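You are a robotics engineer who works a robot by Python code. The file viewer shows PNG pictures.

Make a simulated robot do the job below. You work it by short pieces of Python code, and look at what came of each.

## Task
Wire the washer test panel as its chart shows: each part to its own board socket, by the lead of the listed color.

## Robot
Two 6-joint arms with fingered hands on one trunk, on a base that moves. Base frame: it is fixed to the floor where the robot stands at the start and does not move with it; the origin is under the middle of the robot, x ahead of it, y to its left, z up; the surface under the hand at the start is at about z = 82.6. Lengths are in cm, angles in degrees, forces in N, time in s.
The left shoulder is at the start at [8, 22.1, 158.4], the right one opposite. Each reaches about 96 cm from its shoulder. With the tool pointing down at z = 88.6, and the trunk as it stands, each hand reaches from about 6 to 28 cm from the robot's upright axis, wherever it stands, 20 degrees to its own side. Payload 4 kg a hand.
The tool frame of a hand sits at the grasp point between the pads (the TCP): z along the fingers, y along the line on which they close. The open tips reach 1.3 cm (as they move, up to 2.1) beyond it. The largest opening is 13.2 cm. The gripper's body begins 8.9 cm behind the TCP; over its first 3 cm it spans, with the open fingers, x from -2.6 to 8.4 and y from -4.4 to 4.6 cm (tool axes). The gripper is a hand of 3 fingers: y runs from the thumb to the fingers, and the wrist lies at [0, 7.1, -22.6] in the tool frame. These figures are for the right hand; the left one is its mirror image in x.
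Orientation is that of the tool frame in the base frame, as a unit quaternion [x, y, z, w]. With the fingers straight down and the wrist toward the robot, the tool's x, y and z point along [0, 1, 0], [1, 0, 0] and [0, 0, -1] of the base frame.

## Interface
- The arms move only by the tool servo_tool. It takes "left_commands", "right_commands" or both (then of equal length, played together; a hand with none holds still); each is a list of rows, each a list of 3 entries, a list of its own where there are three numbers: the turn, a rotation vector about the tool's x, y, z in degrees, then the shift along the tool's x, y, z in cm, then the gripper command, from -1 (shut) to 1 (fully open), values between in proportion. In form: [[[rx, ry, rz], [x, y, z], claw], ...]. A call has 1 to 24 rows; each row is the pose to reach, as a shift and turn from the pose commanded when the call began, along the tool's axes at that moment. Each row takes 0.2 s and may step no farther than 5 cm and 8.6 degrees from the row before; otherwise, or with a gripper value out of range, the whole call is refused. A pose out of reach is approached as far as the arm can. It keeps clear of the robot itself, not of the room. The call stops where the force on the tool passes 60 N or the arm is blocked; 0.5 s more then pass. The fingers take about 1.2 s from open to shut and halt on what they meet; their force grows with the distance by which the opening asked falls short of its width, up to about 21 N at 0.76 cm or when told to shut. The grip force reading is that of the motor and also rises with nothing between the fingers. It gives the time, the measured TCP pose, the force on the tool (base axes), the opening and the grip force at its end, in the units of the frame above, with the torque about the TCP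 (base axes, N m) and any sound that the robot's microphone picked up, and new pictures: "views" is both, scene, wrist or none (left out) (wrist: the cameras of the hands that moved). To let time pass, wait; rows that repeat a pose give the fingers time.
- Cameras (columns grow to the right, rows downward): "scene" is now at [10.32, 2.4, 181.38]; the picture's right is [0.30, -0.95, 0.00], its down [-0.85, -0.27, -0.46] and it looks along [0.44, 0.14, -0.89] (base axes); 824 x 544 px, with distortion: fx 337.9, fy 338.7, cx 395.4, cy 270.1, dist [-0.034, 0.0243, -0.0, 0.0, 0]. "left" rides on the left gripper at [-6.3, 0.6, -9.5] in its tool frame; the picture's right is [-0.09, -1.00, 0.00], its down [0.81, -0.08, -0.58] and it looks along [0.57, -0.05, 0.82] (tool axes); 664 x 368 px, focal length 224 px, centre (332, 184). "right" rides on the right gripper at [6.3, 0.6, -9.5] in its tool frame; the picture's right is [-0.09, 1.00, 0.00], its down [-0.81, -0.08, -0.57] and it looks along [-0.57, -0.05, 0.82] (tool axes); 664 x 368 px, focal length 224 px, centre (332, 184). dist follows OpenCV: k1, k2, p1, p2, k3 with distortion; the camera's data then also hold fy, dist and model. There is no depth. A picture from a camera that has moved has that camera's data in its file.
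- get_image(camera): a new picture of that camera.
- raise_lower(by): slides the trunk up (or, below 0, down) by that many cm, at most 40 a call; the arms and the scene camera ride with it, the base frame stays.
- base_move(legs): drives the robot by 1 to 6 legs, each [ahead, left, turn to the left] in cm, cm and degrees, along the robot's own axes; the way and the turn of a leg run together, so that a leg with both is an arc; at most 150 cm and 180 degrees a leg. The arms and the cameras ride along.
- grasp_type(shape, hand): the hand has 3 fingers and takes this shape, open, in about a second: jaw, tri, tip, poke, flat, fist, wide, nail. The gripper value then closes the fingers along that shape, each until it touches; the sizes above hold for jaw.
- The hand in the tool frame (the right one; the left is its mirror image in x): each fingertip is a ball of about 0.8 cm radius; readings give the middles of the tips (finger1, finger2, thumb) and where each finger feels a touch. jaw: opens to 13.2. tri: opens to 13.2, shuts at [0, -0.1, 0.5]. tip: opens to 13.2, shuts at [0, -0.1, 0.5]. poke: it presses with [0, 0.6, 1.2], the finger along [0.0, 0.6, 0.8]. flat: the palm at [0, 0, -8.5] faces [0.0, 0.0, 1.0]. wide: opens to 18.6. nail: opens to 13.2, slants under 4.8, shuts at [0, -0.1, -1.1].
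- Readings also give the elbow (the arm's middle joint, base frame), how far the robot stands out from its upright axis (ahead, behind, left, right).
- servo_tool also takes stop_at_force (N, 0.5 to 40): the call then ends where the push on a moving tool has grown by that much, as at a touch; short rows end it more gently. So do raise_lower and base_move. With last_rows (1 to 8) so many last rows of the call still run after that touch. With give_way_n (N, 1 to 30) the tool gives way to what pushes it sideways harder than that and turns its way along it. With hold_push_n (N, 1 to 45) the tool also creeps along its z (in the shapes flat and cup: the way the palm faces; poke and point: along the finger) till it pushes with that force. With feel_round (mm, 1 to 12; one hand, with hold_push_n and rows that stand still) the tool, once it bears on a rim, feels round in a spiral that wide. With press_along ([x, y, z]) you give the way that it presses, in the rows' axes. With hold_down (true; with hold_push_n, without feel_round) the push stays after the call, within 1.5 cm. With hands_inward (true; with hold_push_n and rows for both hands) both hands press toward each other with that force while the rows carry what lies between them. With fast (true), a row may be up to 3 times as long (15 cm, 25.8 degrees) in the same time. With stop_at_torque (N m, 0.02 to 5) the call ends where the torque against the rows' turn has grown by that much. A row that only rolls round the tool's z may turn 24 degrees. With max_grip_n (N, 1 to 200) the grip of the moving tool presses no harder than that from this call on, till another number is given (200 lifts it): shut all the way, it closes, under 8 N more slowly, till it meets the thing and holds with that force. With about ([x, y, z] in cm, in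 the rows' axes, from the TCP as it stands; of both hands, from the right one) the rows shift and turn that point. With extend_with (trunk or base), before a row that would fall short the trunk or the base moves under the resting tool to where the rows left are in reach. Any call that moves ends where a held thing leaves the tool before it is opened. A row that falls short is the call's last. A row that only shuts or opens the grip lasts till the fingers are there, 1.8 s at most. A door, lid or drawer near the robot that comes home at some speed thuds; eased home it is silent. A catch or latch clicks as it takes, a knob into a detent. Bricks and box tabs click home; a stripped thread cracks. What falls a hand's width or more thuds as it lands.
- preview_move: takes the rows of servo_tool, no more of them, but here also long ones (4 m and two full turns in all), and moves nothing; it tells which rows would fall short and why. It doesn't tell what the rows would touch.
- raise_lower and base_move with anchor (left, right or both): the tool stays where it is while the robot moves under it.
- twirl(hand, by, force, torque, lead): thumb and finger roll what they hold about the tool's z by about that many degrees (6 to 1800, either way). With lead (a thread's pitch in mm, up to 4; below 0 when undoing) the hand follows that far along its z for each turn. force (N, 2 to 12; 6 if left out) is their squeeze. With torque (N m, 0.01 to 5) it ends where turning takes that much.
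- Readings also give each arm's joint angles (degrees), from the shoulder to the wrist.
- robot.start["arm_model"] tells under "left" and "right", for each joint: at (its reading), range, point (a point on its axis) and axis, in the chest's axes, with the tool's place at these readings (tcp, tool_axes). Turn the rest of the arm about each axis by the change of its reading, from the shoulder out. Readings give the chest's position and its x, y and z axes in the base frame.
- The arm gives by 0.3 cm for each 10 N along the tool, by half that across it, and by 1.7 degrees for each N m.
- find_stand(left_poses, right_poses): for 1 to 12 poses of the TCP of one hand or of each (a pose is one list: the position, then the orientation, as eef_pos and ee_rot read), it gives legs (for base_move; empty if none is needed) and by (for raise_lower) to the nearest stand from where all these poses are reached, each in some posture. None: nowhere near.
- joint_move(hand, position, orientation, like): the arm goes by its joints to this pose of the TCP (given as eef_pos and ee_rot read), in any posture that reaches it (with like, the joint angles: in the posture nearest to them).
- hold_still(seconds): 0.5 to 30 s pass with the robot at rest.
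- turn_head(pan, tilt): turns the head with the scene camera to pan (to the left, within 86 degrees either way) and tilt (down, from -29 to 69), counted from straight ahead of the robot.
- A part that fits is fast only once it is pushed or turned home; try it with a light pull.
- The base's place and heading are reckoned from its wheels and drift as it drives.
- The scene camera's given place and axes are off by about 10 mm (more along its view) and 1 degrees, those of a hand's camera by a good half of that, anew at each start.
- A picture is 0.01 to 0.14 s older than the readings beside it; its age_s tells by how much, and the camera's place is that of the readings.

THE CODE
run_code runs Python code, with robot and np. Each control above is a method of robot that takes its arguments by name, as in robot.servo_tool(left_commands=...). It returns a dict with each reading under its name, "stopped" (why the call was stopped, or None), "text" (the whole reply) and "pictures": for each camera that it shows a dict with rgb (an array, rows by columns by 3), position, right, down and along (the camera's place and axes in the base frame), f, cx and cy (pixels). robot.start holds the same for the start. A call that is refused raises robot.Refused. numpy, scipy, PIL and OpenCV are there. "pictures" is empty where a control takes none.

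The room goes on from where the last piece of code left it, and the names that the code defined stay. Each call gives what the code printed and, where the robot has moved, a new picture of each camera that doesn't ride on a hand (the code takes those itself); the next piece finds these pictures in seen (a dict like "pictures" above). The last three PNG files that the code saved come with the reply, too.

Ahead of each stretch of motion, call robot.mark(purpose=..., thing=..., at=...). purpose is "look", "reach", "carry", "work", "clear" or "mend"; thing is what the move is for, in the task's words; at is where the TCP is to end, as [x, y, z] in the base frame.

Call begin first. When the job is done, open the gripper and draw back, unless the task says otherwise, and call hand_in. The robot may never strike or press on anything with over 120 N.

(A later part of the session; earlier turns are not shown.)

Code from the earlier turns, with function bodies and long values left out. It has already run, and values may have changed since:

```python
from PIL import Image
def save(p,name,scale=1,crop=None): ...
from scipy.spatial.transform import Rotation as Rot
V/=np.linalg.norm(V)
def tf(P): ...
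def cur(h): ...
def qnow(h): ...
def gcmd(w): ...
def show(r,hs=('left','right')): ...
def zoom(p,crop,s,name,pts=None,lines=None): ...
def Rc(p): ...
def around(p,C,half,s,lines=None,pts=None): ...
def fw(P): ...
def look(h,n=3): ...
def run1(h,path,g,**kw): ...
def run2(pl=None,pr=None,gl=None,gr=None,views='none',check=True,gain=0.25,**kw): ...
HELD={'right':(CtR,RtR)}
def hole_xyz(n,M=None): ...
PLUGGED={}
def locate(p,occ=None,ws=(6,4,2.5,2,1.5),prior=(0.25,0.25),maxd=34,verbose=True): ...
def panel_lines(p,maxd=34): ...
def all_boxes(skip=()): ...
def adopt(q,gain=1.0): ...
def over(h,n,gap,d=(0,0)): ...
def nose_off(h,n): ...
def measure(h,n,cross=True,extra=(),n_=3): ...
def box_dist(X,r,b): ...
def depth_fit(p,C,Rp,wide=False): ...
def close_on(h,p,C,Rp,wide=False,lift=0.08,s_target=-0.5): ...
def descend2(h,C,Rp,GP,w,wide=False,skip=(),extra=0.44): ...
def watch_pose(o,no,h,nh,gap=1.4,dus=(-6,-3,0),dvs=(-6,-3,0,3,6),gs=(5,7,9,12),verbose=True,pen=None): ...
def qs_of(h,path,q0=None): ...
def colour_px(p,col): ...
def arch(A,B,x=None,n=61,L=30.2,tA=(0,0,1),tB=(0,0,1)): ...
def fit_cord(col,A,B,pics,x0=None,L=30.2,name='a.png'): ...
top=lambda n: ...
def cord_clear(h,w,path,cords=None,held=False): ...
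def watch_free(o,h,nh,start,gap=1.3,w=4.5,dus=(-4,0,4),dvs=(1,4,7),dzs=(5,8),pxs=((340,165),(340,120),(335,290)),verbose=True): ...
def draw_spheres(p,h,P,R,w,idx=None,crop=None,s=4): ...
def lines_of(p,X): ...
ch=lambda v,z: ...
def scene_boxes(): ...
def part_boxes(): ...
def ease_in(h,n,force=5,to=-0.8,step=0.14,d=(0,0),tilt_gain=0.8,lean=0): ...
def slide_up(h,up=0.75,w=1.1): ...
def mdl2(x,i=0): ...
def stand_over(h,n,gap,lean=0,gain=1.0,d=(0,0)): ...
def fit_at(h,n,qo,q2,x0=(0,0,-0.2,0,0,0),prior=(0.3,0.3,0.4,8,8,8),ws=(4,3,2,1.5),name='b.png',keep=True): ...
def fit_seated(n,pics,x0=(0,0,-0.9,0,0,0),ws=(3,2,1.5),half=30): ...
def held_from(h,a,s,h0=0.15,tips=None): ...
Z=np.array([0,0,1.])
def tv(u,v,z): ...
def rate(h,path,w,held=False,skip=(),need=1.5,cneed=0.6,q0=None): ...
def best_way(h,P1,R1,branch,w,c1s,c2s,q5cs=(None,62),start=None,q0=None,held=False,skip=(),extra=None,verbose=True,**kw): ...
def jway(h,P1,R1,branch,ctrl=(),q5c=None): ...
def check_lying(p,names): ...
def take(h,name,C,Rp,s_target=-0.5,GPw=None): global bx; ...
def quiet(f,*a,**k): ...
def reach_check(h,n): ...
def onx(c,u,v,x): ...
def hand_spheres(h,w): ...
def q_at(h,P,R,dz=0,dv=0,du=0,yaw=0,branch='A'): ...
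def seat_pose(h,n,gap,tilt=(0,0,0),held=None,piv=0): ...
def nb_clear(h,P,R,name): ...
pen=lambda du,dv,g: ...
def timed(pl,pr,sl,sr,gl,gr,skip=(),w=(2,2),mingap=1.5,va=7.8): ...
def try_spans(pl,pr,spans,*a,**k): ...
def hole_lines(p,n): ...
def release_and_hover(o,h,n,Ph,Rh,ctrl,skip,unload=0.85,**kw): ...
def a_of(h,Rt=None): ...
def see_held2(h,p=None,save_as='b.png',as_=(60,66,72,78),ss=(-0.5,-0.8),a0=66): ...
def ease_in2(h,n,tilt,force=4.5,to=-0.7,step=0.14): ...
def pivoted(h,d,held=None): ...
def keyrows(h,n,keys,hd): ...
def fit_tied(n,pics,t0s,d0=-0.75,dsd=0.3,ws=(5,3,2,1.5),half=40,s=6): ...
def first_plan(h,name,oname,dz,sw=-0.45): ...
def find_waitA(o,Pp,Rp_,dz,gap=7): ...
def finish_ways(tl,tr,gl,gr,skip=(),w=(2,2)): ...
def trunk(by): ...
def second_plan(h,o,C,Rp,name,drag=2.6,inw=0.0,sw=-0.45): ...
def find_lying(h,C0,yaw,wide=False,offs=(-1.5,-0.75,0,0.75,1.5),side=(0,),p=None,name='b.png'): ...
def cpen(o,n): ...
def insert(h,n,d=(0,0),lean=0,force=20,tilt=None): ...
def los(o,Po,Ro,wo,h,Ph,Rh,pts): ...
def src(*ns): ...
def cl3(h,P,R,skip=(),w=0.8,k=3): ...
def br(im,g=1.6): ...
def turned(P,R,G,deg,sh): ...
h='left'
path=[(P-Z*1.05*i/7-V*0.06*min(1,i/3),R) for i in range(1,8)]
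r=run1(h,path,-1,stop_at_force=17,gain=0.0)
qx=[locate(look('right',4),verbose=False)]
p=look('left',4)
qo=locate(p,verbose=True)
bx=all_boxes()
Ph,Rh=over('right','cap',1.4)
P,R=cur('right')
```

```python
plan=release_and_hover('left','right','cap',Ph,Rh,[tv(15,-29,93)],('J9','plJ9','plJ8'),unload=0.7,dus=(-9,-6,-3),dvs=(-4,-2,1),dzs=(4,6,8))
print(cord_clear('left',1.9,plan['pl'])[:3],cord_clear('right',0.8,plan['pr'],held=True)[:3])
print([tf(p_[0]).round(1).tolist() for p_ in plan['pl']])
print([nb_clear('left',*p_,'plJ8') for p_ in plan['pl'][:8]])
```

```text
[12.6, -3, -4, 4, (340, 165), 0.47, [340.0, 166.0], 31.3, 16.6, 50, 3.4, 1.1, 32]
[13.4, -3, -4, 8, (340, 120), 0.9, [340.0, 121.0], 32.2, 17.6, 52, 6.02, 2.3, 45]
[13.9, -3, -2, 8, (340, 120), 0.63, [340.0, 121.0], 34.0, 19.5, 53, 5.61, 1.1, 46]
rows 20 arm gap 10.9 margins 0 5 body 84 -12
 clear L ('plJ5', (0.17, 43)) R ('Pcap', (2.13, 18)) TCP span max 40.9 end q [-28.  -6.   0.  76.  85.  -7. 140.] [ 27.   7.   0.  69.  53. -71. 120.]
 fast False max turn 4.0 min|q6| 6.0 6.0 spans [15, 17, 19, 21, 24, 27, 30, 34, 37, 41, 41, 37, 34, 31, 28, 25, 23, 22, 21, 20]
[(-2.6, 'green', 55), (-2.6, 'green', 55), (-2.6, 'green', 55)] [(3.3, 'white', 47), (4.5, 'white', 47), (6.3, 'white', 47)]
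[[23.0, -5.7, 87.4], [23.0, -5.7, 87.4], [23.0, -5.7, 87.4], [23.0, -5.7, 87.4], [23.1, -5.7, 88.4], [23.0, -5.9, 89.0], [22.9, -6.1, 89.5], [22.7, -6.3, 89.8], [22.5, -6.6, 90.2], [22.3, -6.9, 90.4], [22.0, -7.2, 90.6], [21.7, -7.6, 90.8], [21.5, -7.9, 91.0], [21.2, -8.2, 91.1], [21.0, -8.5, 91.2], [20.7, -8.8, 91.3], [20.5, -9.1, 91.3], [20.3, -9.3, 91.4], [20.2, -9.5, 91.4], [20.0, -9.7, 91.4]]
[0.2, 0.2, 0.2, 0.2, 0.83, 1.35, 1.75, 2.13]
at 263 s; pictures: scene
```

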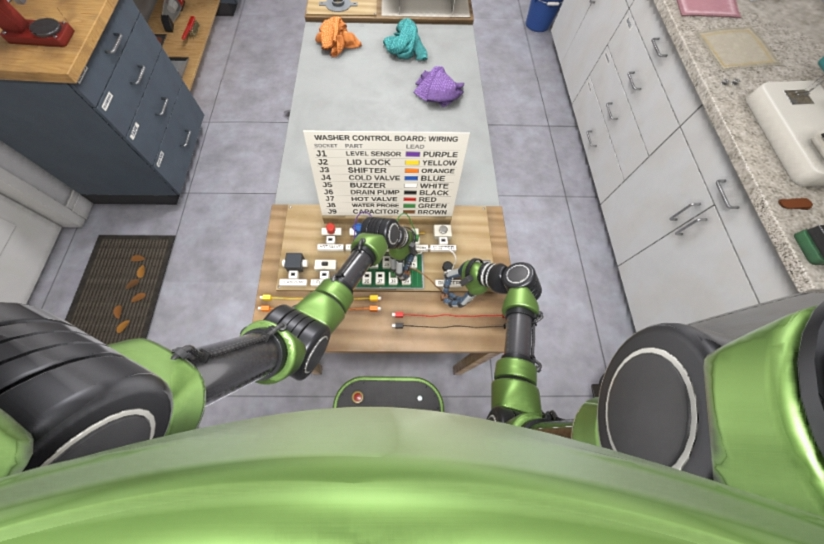

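```python
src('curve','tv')
plan=release_and_hover('left','right','cap',Ph,Rh,[fw(np.array([15,-28,93.]))],('J9','plJ9','plJ8'),unload=0.7,dus=(-10,-8,-6,-4),dvs=(-2,0,2),dzs=(4,6,8))
print(cord_clear('left',1.9,plan['pl'])[:1],cord_clear('right',0.8,plan['pr'],held=True)[:1])
print([tf(p_[0]).round(1).tolist() for p_ in plan['pl']])
```

```text
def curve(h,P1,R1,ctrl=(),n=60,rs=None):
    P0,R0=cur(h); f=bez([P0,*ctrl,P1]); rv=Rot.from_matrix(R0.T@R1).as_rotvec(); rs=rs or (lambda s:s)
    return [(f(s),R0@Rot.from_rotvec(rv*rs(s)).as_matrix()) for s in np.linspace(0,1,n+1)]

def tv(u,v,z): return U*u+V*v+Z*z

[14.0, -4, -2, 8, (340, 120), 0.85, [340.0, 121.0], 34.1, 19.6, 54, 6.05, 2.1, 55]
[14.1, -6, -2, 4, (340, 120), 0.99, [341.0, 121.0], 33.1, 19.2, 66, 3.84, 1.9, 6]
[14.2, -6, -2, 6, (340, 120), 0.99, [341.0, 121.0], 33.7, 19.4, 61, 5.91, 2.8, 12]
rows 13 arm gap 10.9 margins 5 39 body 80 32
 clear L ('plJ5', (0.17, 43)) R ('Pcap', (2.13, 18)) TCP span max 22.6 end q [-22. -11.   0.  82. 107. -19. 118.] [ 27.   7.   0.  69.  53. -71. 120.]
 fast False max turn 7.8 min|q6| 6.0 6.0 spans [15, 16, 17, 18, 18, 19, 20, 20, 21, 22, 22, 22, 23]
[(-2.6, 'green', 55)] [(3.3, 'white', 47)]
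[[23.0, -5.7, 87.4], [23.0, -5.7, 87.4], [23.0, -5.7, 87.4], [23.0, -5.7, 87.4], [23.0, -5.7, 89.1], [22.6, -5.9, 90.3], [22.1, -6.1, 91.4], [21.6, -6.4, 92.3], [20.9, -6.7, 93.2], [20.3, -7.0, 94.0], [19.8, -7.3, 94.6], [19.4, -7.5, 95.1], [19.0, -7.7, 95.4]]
at 263 s; pictures: scene
```

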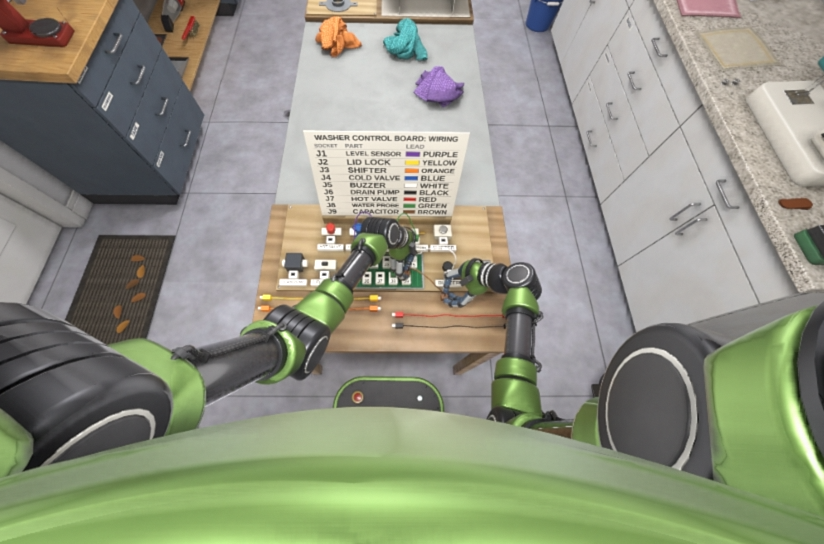

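```python
plan=release_and_hover('left','right','cap',Ph,Rh,[fw(np.array([15,-28,93.]))],('J9','plJ9','plJ8'),unload=0.7,dus=(-7,-5),dvs=(0.5,),dzs=(7,9))
CB=arch(top('J9'),top('cap')+Z*2.2,arch(top('J9'),top('cap')+Z*2.2)) if False else None
print([tf(p_[0]).round(1).tolist() for p_ in plan['pl']])
print([cl3('left',*p_,w=1.9,k=1) for p_ in plan['pl'][:7]])
```

```text
[14.8, -5, 0.5, 7, (340, 120), 0.65, [340.0, 121.0], 36.2, 21.9, 58, 5.86, 2.1, 44]
[15.0, -5, 0.5, 9, (340, 120), 0.99, [340.0, 121.0], 37.0, 22.3, 54, 7.41, 3.2, 51]
[15.2, -7, 0.5, 7, (340, 120), 0.99, [340.0, 121.0], 36.6, 22.2, 61, 7.17, 4.2, 21]
rows 13 arm gap 10.9 margins 6 39 body 77 32
 clear L ('plJ5', (0.17, 43)) R ('Pcap', (2.13, 18)) TCP span max 25.0 end q [-17. -13.   0.  79. 120. -25. 106.] [ 27.   7.   0.  69.  53. -71. 120.]
 fast False max turn 8.1 min|q6| 6.0 6.0 spans [15, 16, 17, 18, 18, 19, 20, 21, 22, 23, 24, 25, 25]
[[23.0, -5.7, 87.4], [23.0, -5.7, 87.4], [23.0, -5.7, 87.4], [23.0, -5.7, 87.4], [22.9, -5.6, 89.2], [22.4, -5.5, 90.3], [21.8, -5.4, 91.2], [21.1, -5.4, 91.9], [20.4, -5.3, 92.6], [19.7, -5.3, 93.2], [19.0, -5.2, 93.7], [18.5, -5.2, 94.1], [18.0, -5.2, 94.4]]
[[('plJ8', -0.51)], [('plJ8', -0.51)], [('plJ8', -0.51)], [('plJ8', -0.51)], [('plJ8', 0.3)], [('plJ8', 1.02)], [('plJ8', 1.8)]]
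at 263 s; pictures: scene
```

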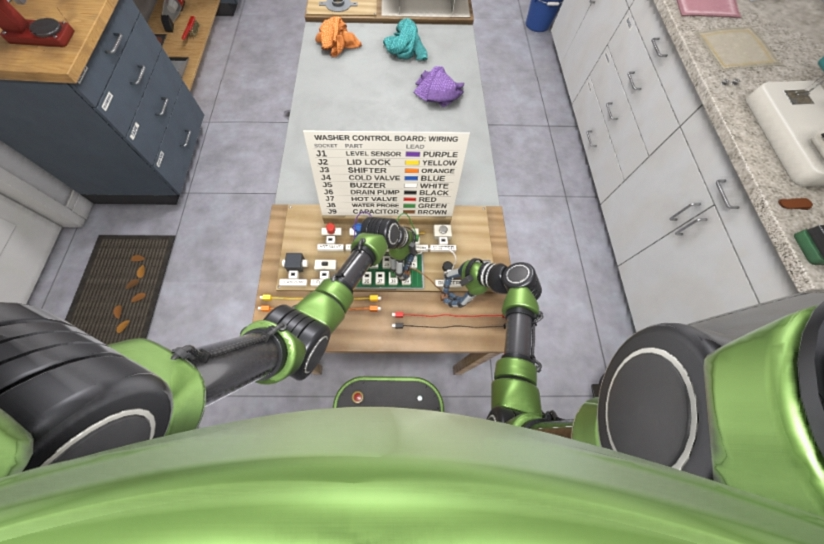

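```python
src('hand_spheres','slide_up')
P,R=plan['pl'][0]
for w in (0.8,1.3,1.7,1.9):
    S=hand_spheres('left',w); X=np.array([tf(x) for x in P+S[:,:3]@R.T]); d=box_dist(X,S[:,3],bx['plJ8']); i=np.argsort(d)[:3]
    print(w,[(int(k),round(float(d[k]),2),S[k].round(2).tolist(),X[k].round(2).tolist()) for k in i])
print(bx['plJ8'])
```

```text
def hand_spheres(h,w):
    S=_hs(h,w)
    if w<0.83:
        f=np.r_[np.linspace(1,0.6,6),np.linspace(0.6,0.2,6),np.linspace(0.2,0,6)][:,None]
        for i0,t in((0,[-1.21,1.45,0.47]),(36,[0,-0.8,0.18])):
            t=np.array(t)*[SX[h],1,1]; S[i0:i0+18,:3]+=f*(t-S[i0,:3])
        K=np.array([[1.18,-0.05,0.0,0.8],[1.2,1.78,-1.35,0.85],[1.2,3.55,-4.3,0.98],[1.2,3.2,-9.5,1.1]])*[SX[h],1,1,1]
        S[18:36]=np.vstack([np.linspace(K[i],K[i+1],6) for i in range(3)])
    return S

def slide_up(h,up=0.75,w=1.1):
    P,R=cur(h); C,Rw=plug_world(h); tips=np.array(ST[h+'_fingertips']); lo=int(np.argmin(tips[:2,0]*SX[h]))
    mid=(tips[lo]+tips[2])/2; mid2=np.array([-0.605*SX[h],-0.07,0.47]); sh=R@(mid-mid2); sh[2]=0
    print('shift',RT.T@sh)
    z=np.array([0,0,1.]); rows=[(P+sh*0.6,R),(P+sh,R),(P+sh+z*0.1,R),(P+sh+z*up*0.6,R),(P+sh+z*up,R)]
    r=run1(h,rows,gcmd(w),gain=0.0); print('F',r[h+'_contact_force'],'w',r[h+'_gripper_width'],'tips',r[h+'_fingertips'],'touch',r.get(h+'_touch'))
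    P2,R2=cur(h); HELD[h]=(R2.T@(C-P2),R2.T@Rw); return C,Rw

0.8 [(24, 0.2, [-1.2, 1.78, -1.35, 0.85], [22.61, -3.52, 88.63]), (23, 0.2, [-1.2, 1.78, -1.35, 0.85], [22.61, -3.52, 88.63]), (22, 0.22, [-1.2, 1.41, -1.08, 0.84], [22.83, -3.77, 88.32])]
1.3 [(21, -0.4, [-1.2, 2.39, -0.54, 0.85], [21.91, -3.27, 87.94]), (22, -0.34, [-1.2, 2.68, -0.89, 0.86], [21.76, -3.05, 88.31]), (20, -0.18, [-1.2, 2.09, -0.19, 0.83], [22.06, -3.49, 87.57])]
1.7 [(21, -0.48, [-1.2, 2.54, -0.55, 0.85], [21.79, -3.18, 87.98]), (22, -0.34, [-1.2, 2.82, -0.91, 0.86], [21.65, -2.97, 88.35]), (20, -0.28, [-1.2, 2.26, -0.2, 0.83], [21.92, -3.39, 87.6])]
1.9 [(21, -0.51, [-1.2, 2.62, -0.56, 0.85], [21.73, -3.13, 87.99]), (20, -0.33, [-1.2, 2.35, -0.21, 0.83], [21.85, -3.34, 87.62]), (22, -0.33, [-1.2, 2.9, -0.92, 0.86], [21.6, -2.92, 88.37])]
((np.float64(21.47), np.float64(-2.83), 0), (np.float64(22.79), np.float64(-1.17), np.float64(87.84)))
at 263 s; pictures: none, as the robot has not moved
```

```python
h='left'; P,R=cur(h)
robot.mark(purpose='clear',thing='brown plug in J9 socket',at=[float(x) for x in P+Z*2])
r=run1(h,[(P+Z*0.45,R),(P+Z*0.85,R)],-1,gain=0.0)
print('F',r[h+'_contact_force'],'heard',r.get('heard'),'tips',r[h+'_fingertips'],'touch',r.get(h+'_touch'),r['left_gripper_force'])
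p=look('left',3); qo=locate(p,verbose=True); save(p,'a.png',2)
```

```text
F [-0.8, -2.2, 4.8] heard None tips [[-1.17, 0.11, 0.17], [1.17, 1.68, 0.65], [-0.03, -0.52, 0.04]] touch [[-1.75, 2.34, -0.59], [0.93, 1.35, 0.58], [0.13, -0.03, 0.09]] 20.6
located: shift [ 0.06 -0.09 -0.06] turn [-0.03 -0.32  0.22] n 202 med px 0.26 sd [0.02 0.01 0.01]
at 264 s; pictures: scene, a.png
```

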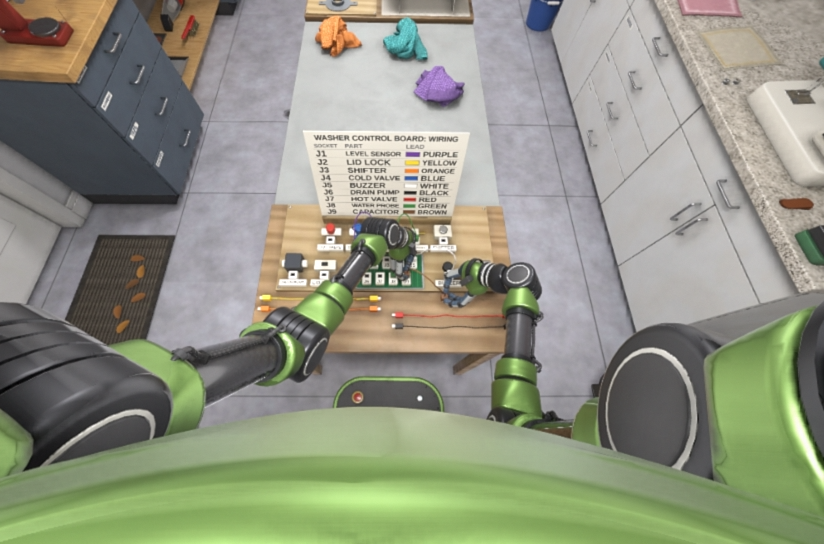

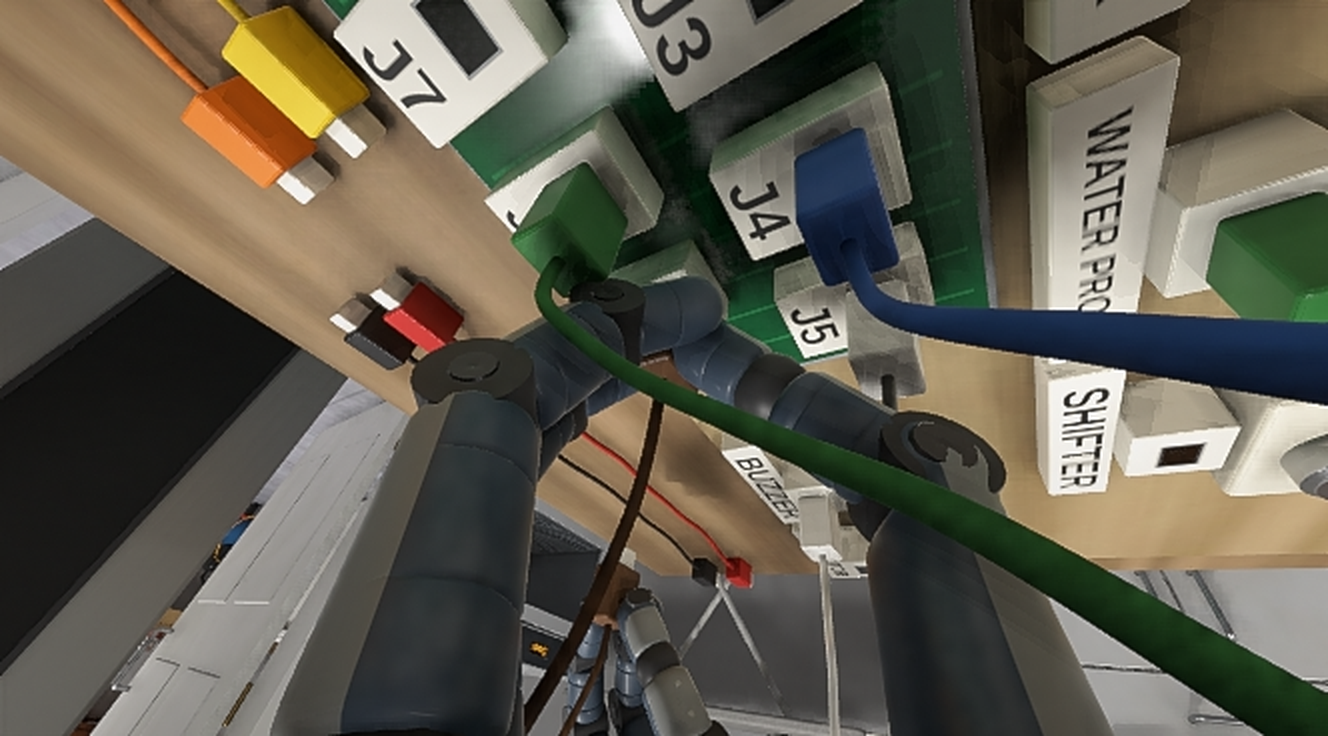

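```python
adopt(qo); P,R=cur(h)
r=run1(h,[(P+Z*0.5-V*0.1,R),(P+Z*0.9-V*0.15,R),(P+Z*1.25-V*0.2,R)],-1,gain=0.0,max_grip_n=3,stop_at_force=13)
print(r['stopped'],'F',r[h+'_contact_force'],'heard',r.get('heard'),'tips',r[h+'_fingertips'],'touch',r.get(h+'_touch'),r['left_gripper_force'])
p=look('left',3); qo=locate(p,verbose=True); qx=locate(look('right',3),verbose=False)
fit_tied('J9',[qo,qx],[(3,0,0)]) if False else None
Image.fromarray(np.hstack([zoom(p,(172,24,492,344),2,None),around(qx,top('J9')-Z,32,10)])).save('a.png'); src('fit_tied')
```

```text
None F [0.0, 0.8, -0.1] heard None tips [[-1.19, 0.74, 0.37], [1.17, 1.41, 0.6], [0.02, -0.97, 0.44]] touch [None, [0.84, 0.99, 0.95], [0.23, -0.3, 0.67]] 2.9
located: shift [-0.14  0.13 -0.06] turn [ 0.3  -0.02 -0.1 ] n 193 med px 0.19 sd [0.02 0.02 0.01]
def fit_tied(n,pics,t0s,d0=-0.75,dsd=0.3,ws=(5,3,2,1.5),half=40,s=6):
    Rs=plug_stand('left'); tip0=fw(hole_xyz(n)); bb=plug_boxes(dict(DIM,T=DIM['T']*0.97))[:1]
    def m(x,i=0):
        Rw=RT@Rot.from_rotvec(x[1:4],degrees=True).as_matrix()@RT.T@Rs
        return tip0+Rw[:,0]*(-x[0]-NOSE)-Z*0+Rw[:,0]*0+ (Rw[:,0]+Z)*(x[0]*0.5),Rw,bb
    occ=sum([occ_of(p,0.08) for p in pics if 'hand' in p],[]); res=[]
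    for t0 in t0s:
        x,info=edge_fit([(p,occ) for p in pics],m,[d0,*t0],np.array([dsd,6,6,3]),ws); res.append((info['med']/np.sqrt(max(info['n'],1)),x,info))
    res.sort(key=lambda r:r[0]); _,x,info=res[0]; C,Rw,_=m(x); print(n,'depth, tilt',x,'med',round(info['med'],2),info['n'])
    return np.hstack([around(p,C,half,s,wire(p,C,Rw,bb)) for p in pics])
at 265 s; pictures: scene, a.png
```

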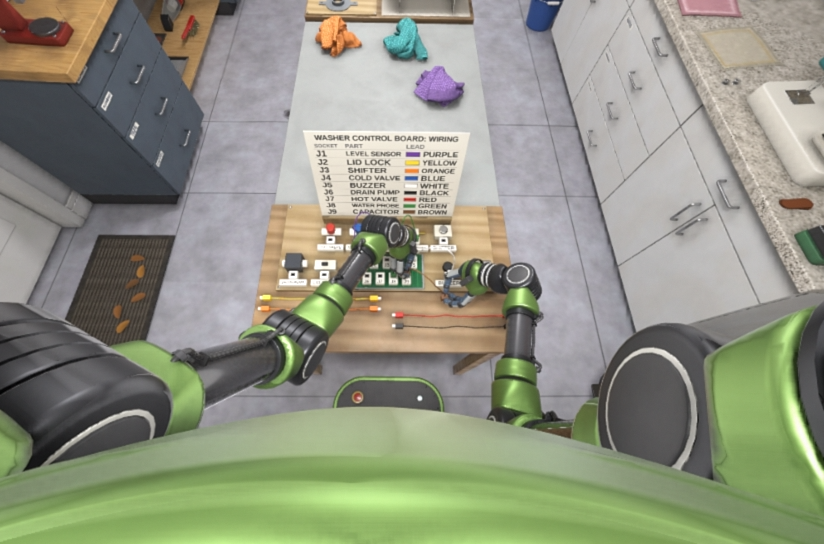

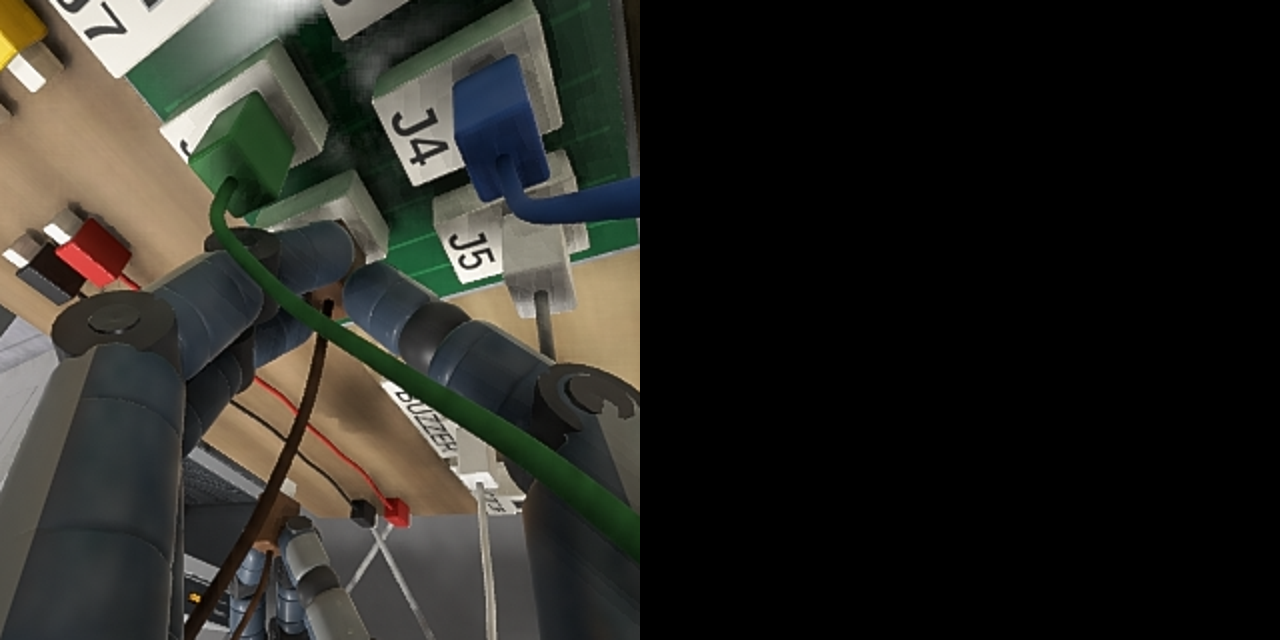

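```python
adopt(qo)
Image.fromarray(fit_tied('J9',[qx,qo],[(0,0,0),(4,0,0),(7,0,0)],half=32,s=9)).save('a.png')
plan=release_and_hover('left','right','cap',Ph,Rh,[fw(np.array([15,-28,93.]))],('J9','plJ9','plJ8'),unload=0.05,dus=(-7,-5),dvs=(0.5,),dzs=(6,8))
print([cl3('left',*p_,w=1.9,k=2) for p_ in plan['pl'][:6]])
```

```text
J9 depth, tilt [-0.75  5.59 -0.6  -0.37] med 0.18 77
[14.7, -5, 0.5, 6, (340, 120), 0.75, [340.0, 121.0], 36.2, 21.8, 58, 6.14, 2.4, 44]
[15.0, -5, 0.5, 8, (340, 120), 0.99, [340.0, 121.0], 37.0, 22.3, 54, 7.71, 3.5, 51]
[15.1, -7, 0.5, 6, (340, 120), 0.99, [340.0, 121.0], 36.7, 22.2, 60, 7.5, 4.5, 19]
rows 13 arm gap 11.0 margins 5 39 body 78 32
 clear L ('plJ5', (1.16, 40)) R ('Pcap', (2.13, 18)) TCP span max 25.0 end q [-18. -13.   0.  81. 120. -24. 105.] [ 27.   8.   0.  69.  53. -71. 120.]
 fast False max turn 8.1 min|q6| 6.0 6.0 spans [15, 15, 16, 17, 18, 19, 20, 21, 22, 23, 24, 25, 25]
[[('plJ8', 0.25), ('plJ9', 0.42)], [('plJ8', 0.25), ('plJ9', 0.42)], [('plJ8', 0.25), ('plJ9', 0.42)], [('plJ8', 0.25), ('plJ9', 0.42)], [('plJ8', 1.34), ('plJ9', 1.58)], [('plJ8', 2.09), ('plJ9', 2.23)]]
at 265 s; pictures: scene, a.png
```

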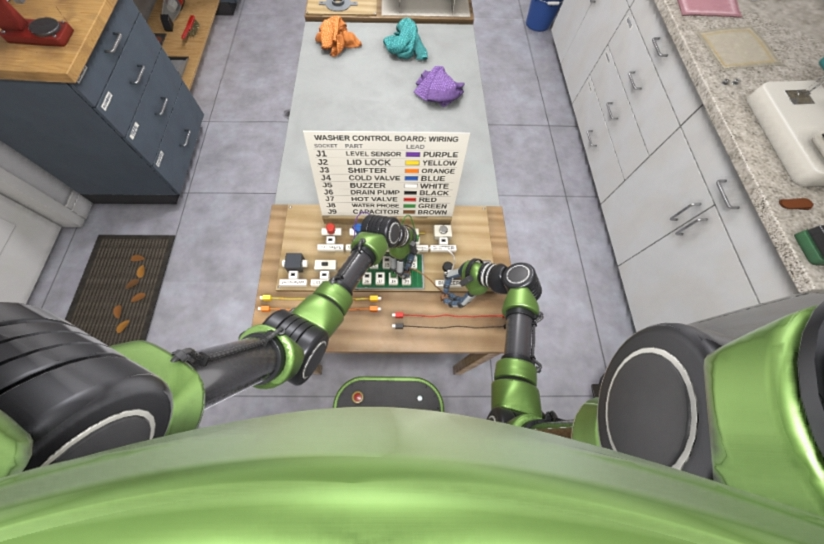

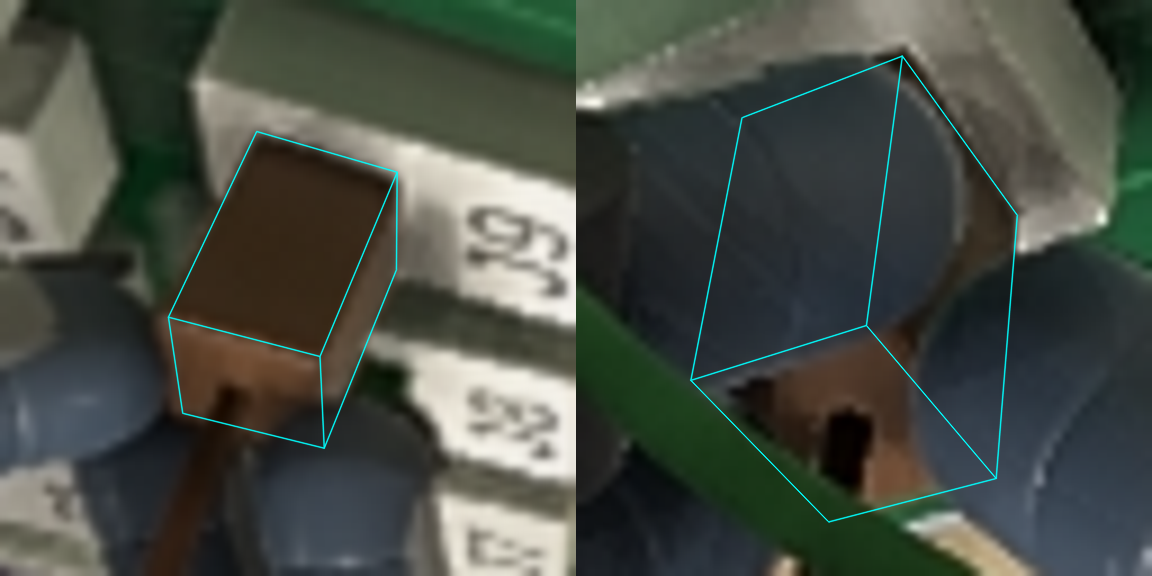

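```python
print(plan['gl'][:3] if hasattr(plan['gl'],'__len__') else plan['gl'])
plan['gl']=[gcmd(1.9)]*len(plan['pl'])
robot.mark(purpose='carry',thing='brown plug to capacitor socket',at=[float(x) for x in Ph])
r=run2(**plan,max_grip_n=200); show(r)
see_held2('right'); qo,qx,off=measure('right','cap'); save(qx[0],'c.png',2)
```

```text
[-1, -0.7121212121212122, -0.7121212121212122]
t 269.6 stopped None
left TCP(table) [17.87 -5.25 94.68] F [0.7, 0.0, -0.3] w 2.03 gf 0.0 q [-17.9, -13.4, 0.0, 80.4, 120.5, -24.3, 104.3] tips [[-1.23, 1.71, 0.49], [1.23, 1.69, 0.48], [0.01, -1.87, 0.4]]
right TCP(table) [ 22.73 -29.31  89.88] F [0.6, 0.3, 0.1] w 0.5 gf 9.4 q [26.4, 7.2, 0.0, 69.1, 53.1, -70.8, 119.3] tips [[1.23, 0.43, 0.23], [-1.16, 1.22, 0.45], [0.0, -1.15, 0.34]]
   right_touch : [None, [-0.93, 0.73, 0.46], [-0.32, -0.38, 0.43]]
   left joints allow a turn about the tool's z of : [320.0, -10.0]
   right joints allow a turn about the tool's z of : [40.0, -110.0]
score 22.6 scale 0.951 sd [0.07 0.03 0.07 0.97 0.74 1.07] n 31 med px 0.12 a 65.2    tips in plug frame [[-0.17, 0.44, 1.94], [-0.9, -1.3, 0.26], [-0.73, 1.33, 0.24]] nose tip in tool [0.42 0.2  3.11] 
right fused: change [ 0.09 -0.06 -0.09 -1.55 -2.82 -0.85] k [0.962, 1.045] a 62.4 cross pts [131] tips [[-0.16, 0.44, 2.06], [-0.95, -1.27, 0.37], [-0.82, 1.37, 0.41]]
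nose against cap [0.02 0.13 1.2 ] tilt [-3.14  0.25  1.18]
at 270 s; pictures: scene, b.png, a.png, c.png
```

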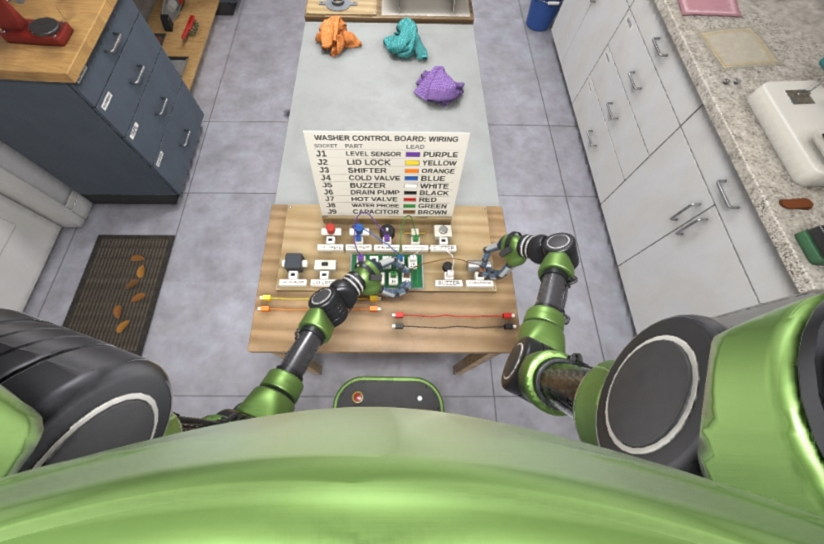

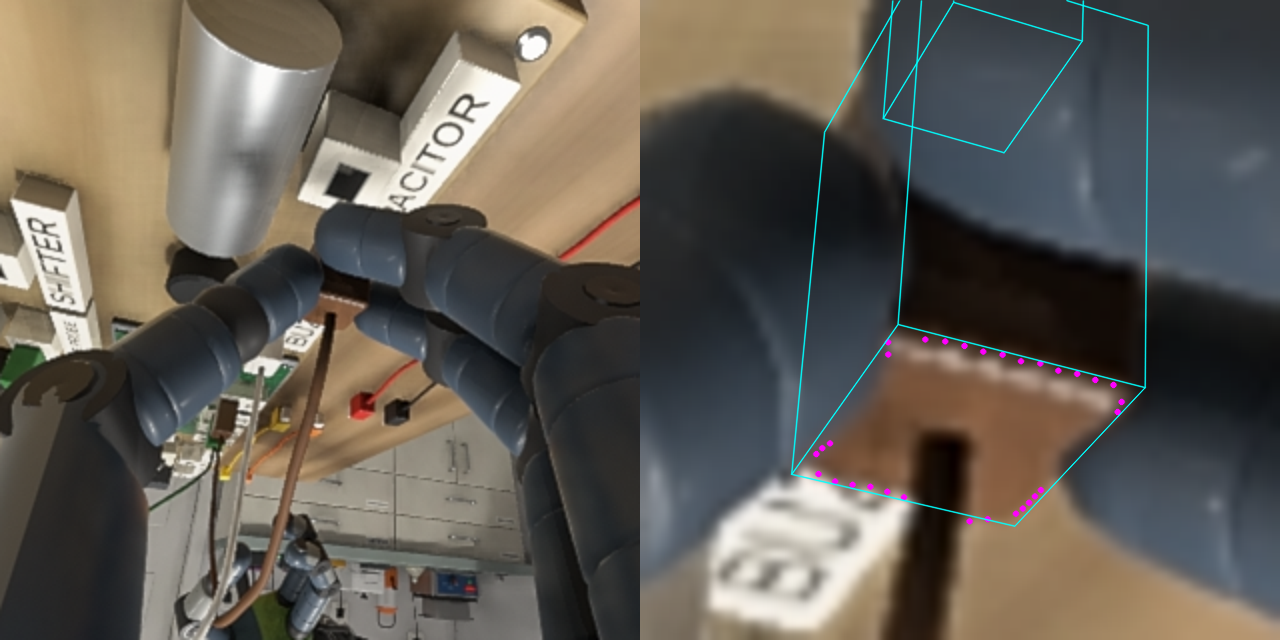

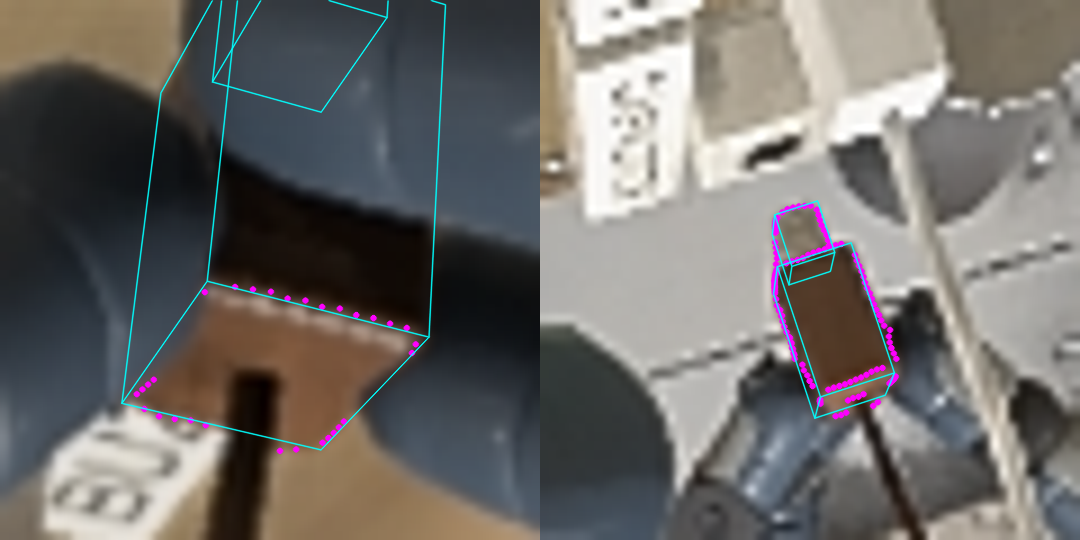

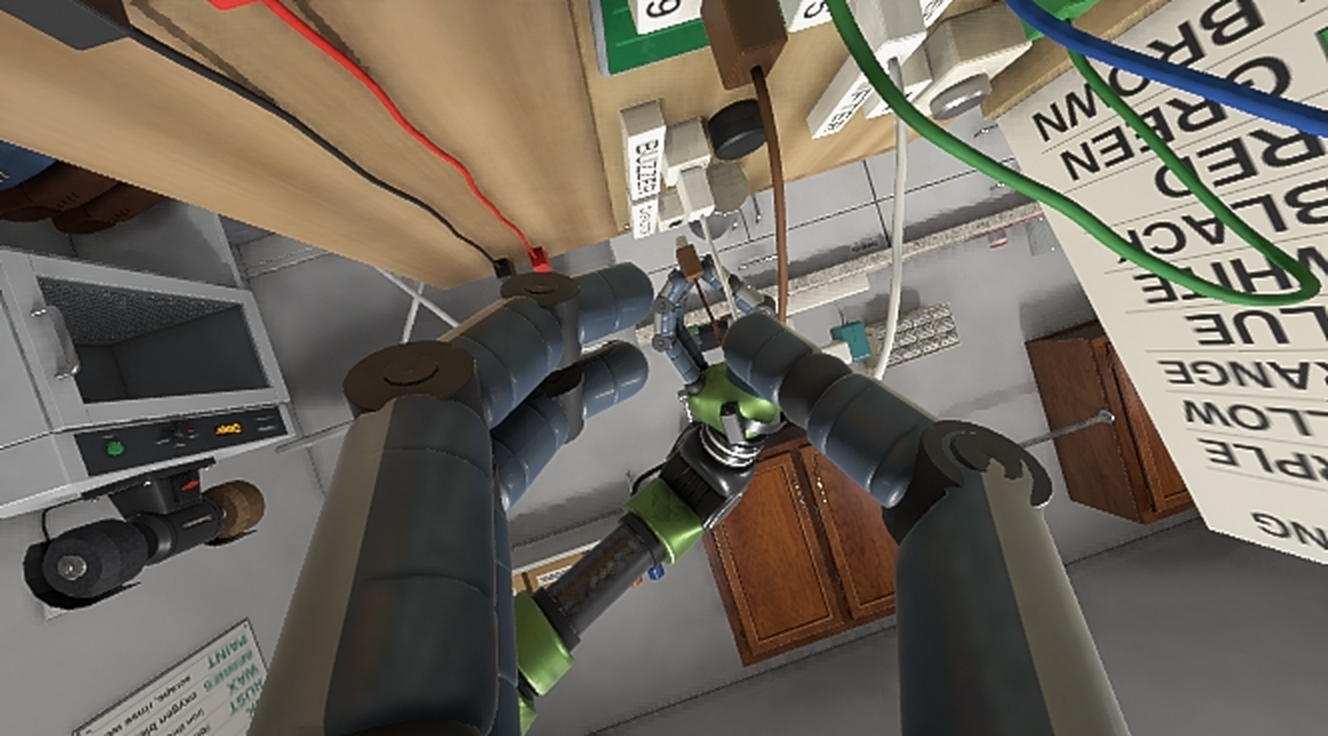

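```python
h='right'; Hf=HELD[h]
q=locate(look('left',6),verbose=True); qo=adopt(locate(look('right',6),verbose=True))
H_=fw(hole_xyz('cap'))
Image.fromarray(np.hstack([around(q,H_+Z*1.5,24,12,panel_lines(q,45)+hole_lines(q,'cap')),around(q,H_+Z*1.5,24,12)])).save('c.png')
x=fit_at(h,'cap',qo,q,x0=(0,0.03,1.25,-1,0,1),keep=False,ws=(2,1.5,1.2))
quiet(see_held2,'right',save_as=None); nose_off(h,'cap'); Ho=HELD[h]
```

```text
located: shift [-0.01 -0.01  0.01] turn [0.04 0.01 0.04] n 95 med px 0.18 sd [0.05 0.07 0.07]
located: shift [-0.01  0.01  0.  ] turn [ 0.04 -0.01 -0.03] n 140 med px 0.21 sd [0.03 0.03 0.03]
nose, tilt [ 0.    0.08  1.22 -6.27  0.59  0.09] med 0.16 109 tips [[-0.04, 0.48, 2.12], [-0.9, -1.27, 0.5], [-0.79, 1.37, 0.49]]
nose against cap [0.1  0.15 1.28] tilt [-0.26 -0.66 -0.42]
at 270 s; pictures: c.png, b.png
```

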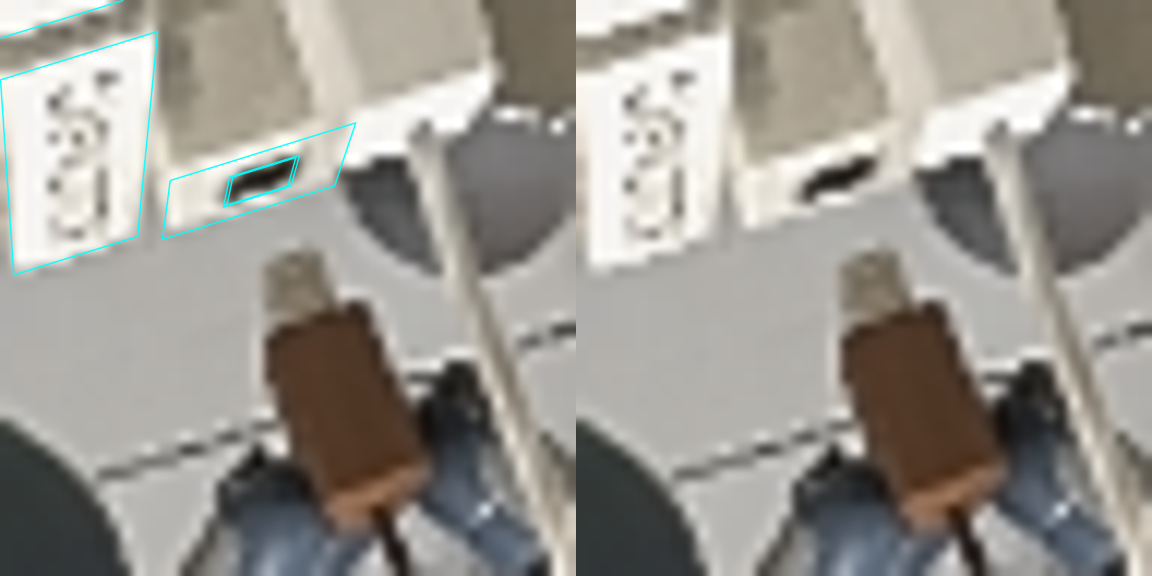

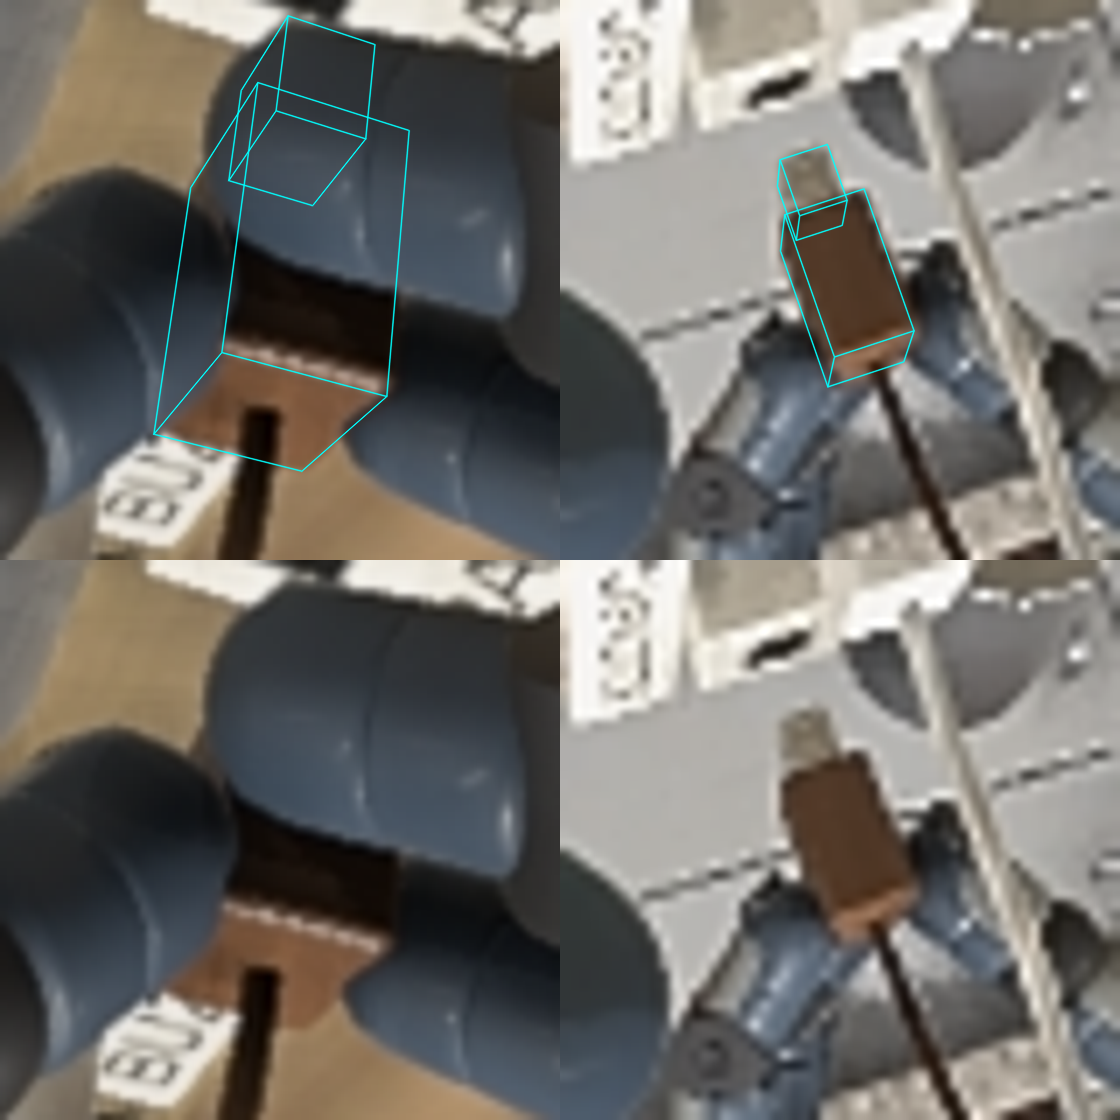

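```python
HELD[h]=((Hf[0]*0.7+Ho[0]*0.3),Rot.from_matrix([Hf[1],Ho[1]]).mean([0.7,0.3]).as_matrix()); nose_off(h,'cap')
print(bx['Pcap'])
for g in (-0.85,-1.15):
    P,R=over(h,'cap',g); S=hand_spheres(h,0.8); X=np.array([tf(x) for x in P+S[:,:3]@R.T]); d=box_dist(X,S[:,3],bx['Pcap']); i=np.argmin(d); print(g,i,d[i],X[i],S[i,3])
    (u0,v0,_),(u1,v1,z1)=bx['Pcap']; rad=(u1-u0)/2; print('cyl',(np.hypot(X[:,0]-(u0+u1)/2,X[:,2]-(z1-rad))-rad-S[:,3]).min())
```

```text
nose against cap [0.04 0.14 1.22] tilt [-2.3  -0.05  0.7 ]
((np.float64(24.0), np.float64(-32.0), 0), (np.float64(27.299999999999997), np.float64(-25.0), np.float64(86.6065592564303)))
-0.85 18 0.14216832908327837 [ 23.27 -30.39  87.21] 0.8
cyl 0.8226619607719574
-1.15 18 -0.014380634463289854 [ 23.27 -30.39  86.91] 0.8
cyl 0.6240580568139056
at 270 s; pictures: none, as the robot has not moved
```

```python
r,ok=insert('right','cap')
print(r['right_gripper_force'])
```

```text
rows 12 | stopped in row 11 (rig F [0.3, 1.7, -0.3] heard None touch [None, [-0.95, 0.82, 0.44], [-0.14, -0.42, 0.34]]
right fused: change [-0.08 -0.02 -0.05  2.02  2.2   3.46] k [0.965, 1.054] a 65.3 cross pts [119] tips [[-0.39, 1.02, 1.97], [-0.94, -1.19, 0.4], [-0.61, 1.23, 0.48]]
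nose against cap [ 0.09  0.09 -0.24] tilt [ 1.99 -3.38 -1.65]
push:  F [-0.1, 0.7, 15.5] heard snap tips [[1.25, -0.05, -0.04], [-1.16, 1.22, 0.45], [0.05, -0.9, 0.33]] touch [None, [-0.93, 0.79, 0.38], [-0.27, -0.34, 0.3]]
20.9
at 274 s; pictures: scene, a.png
```

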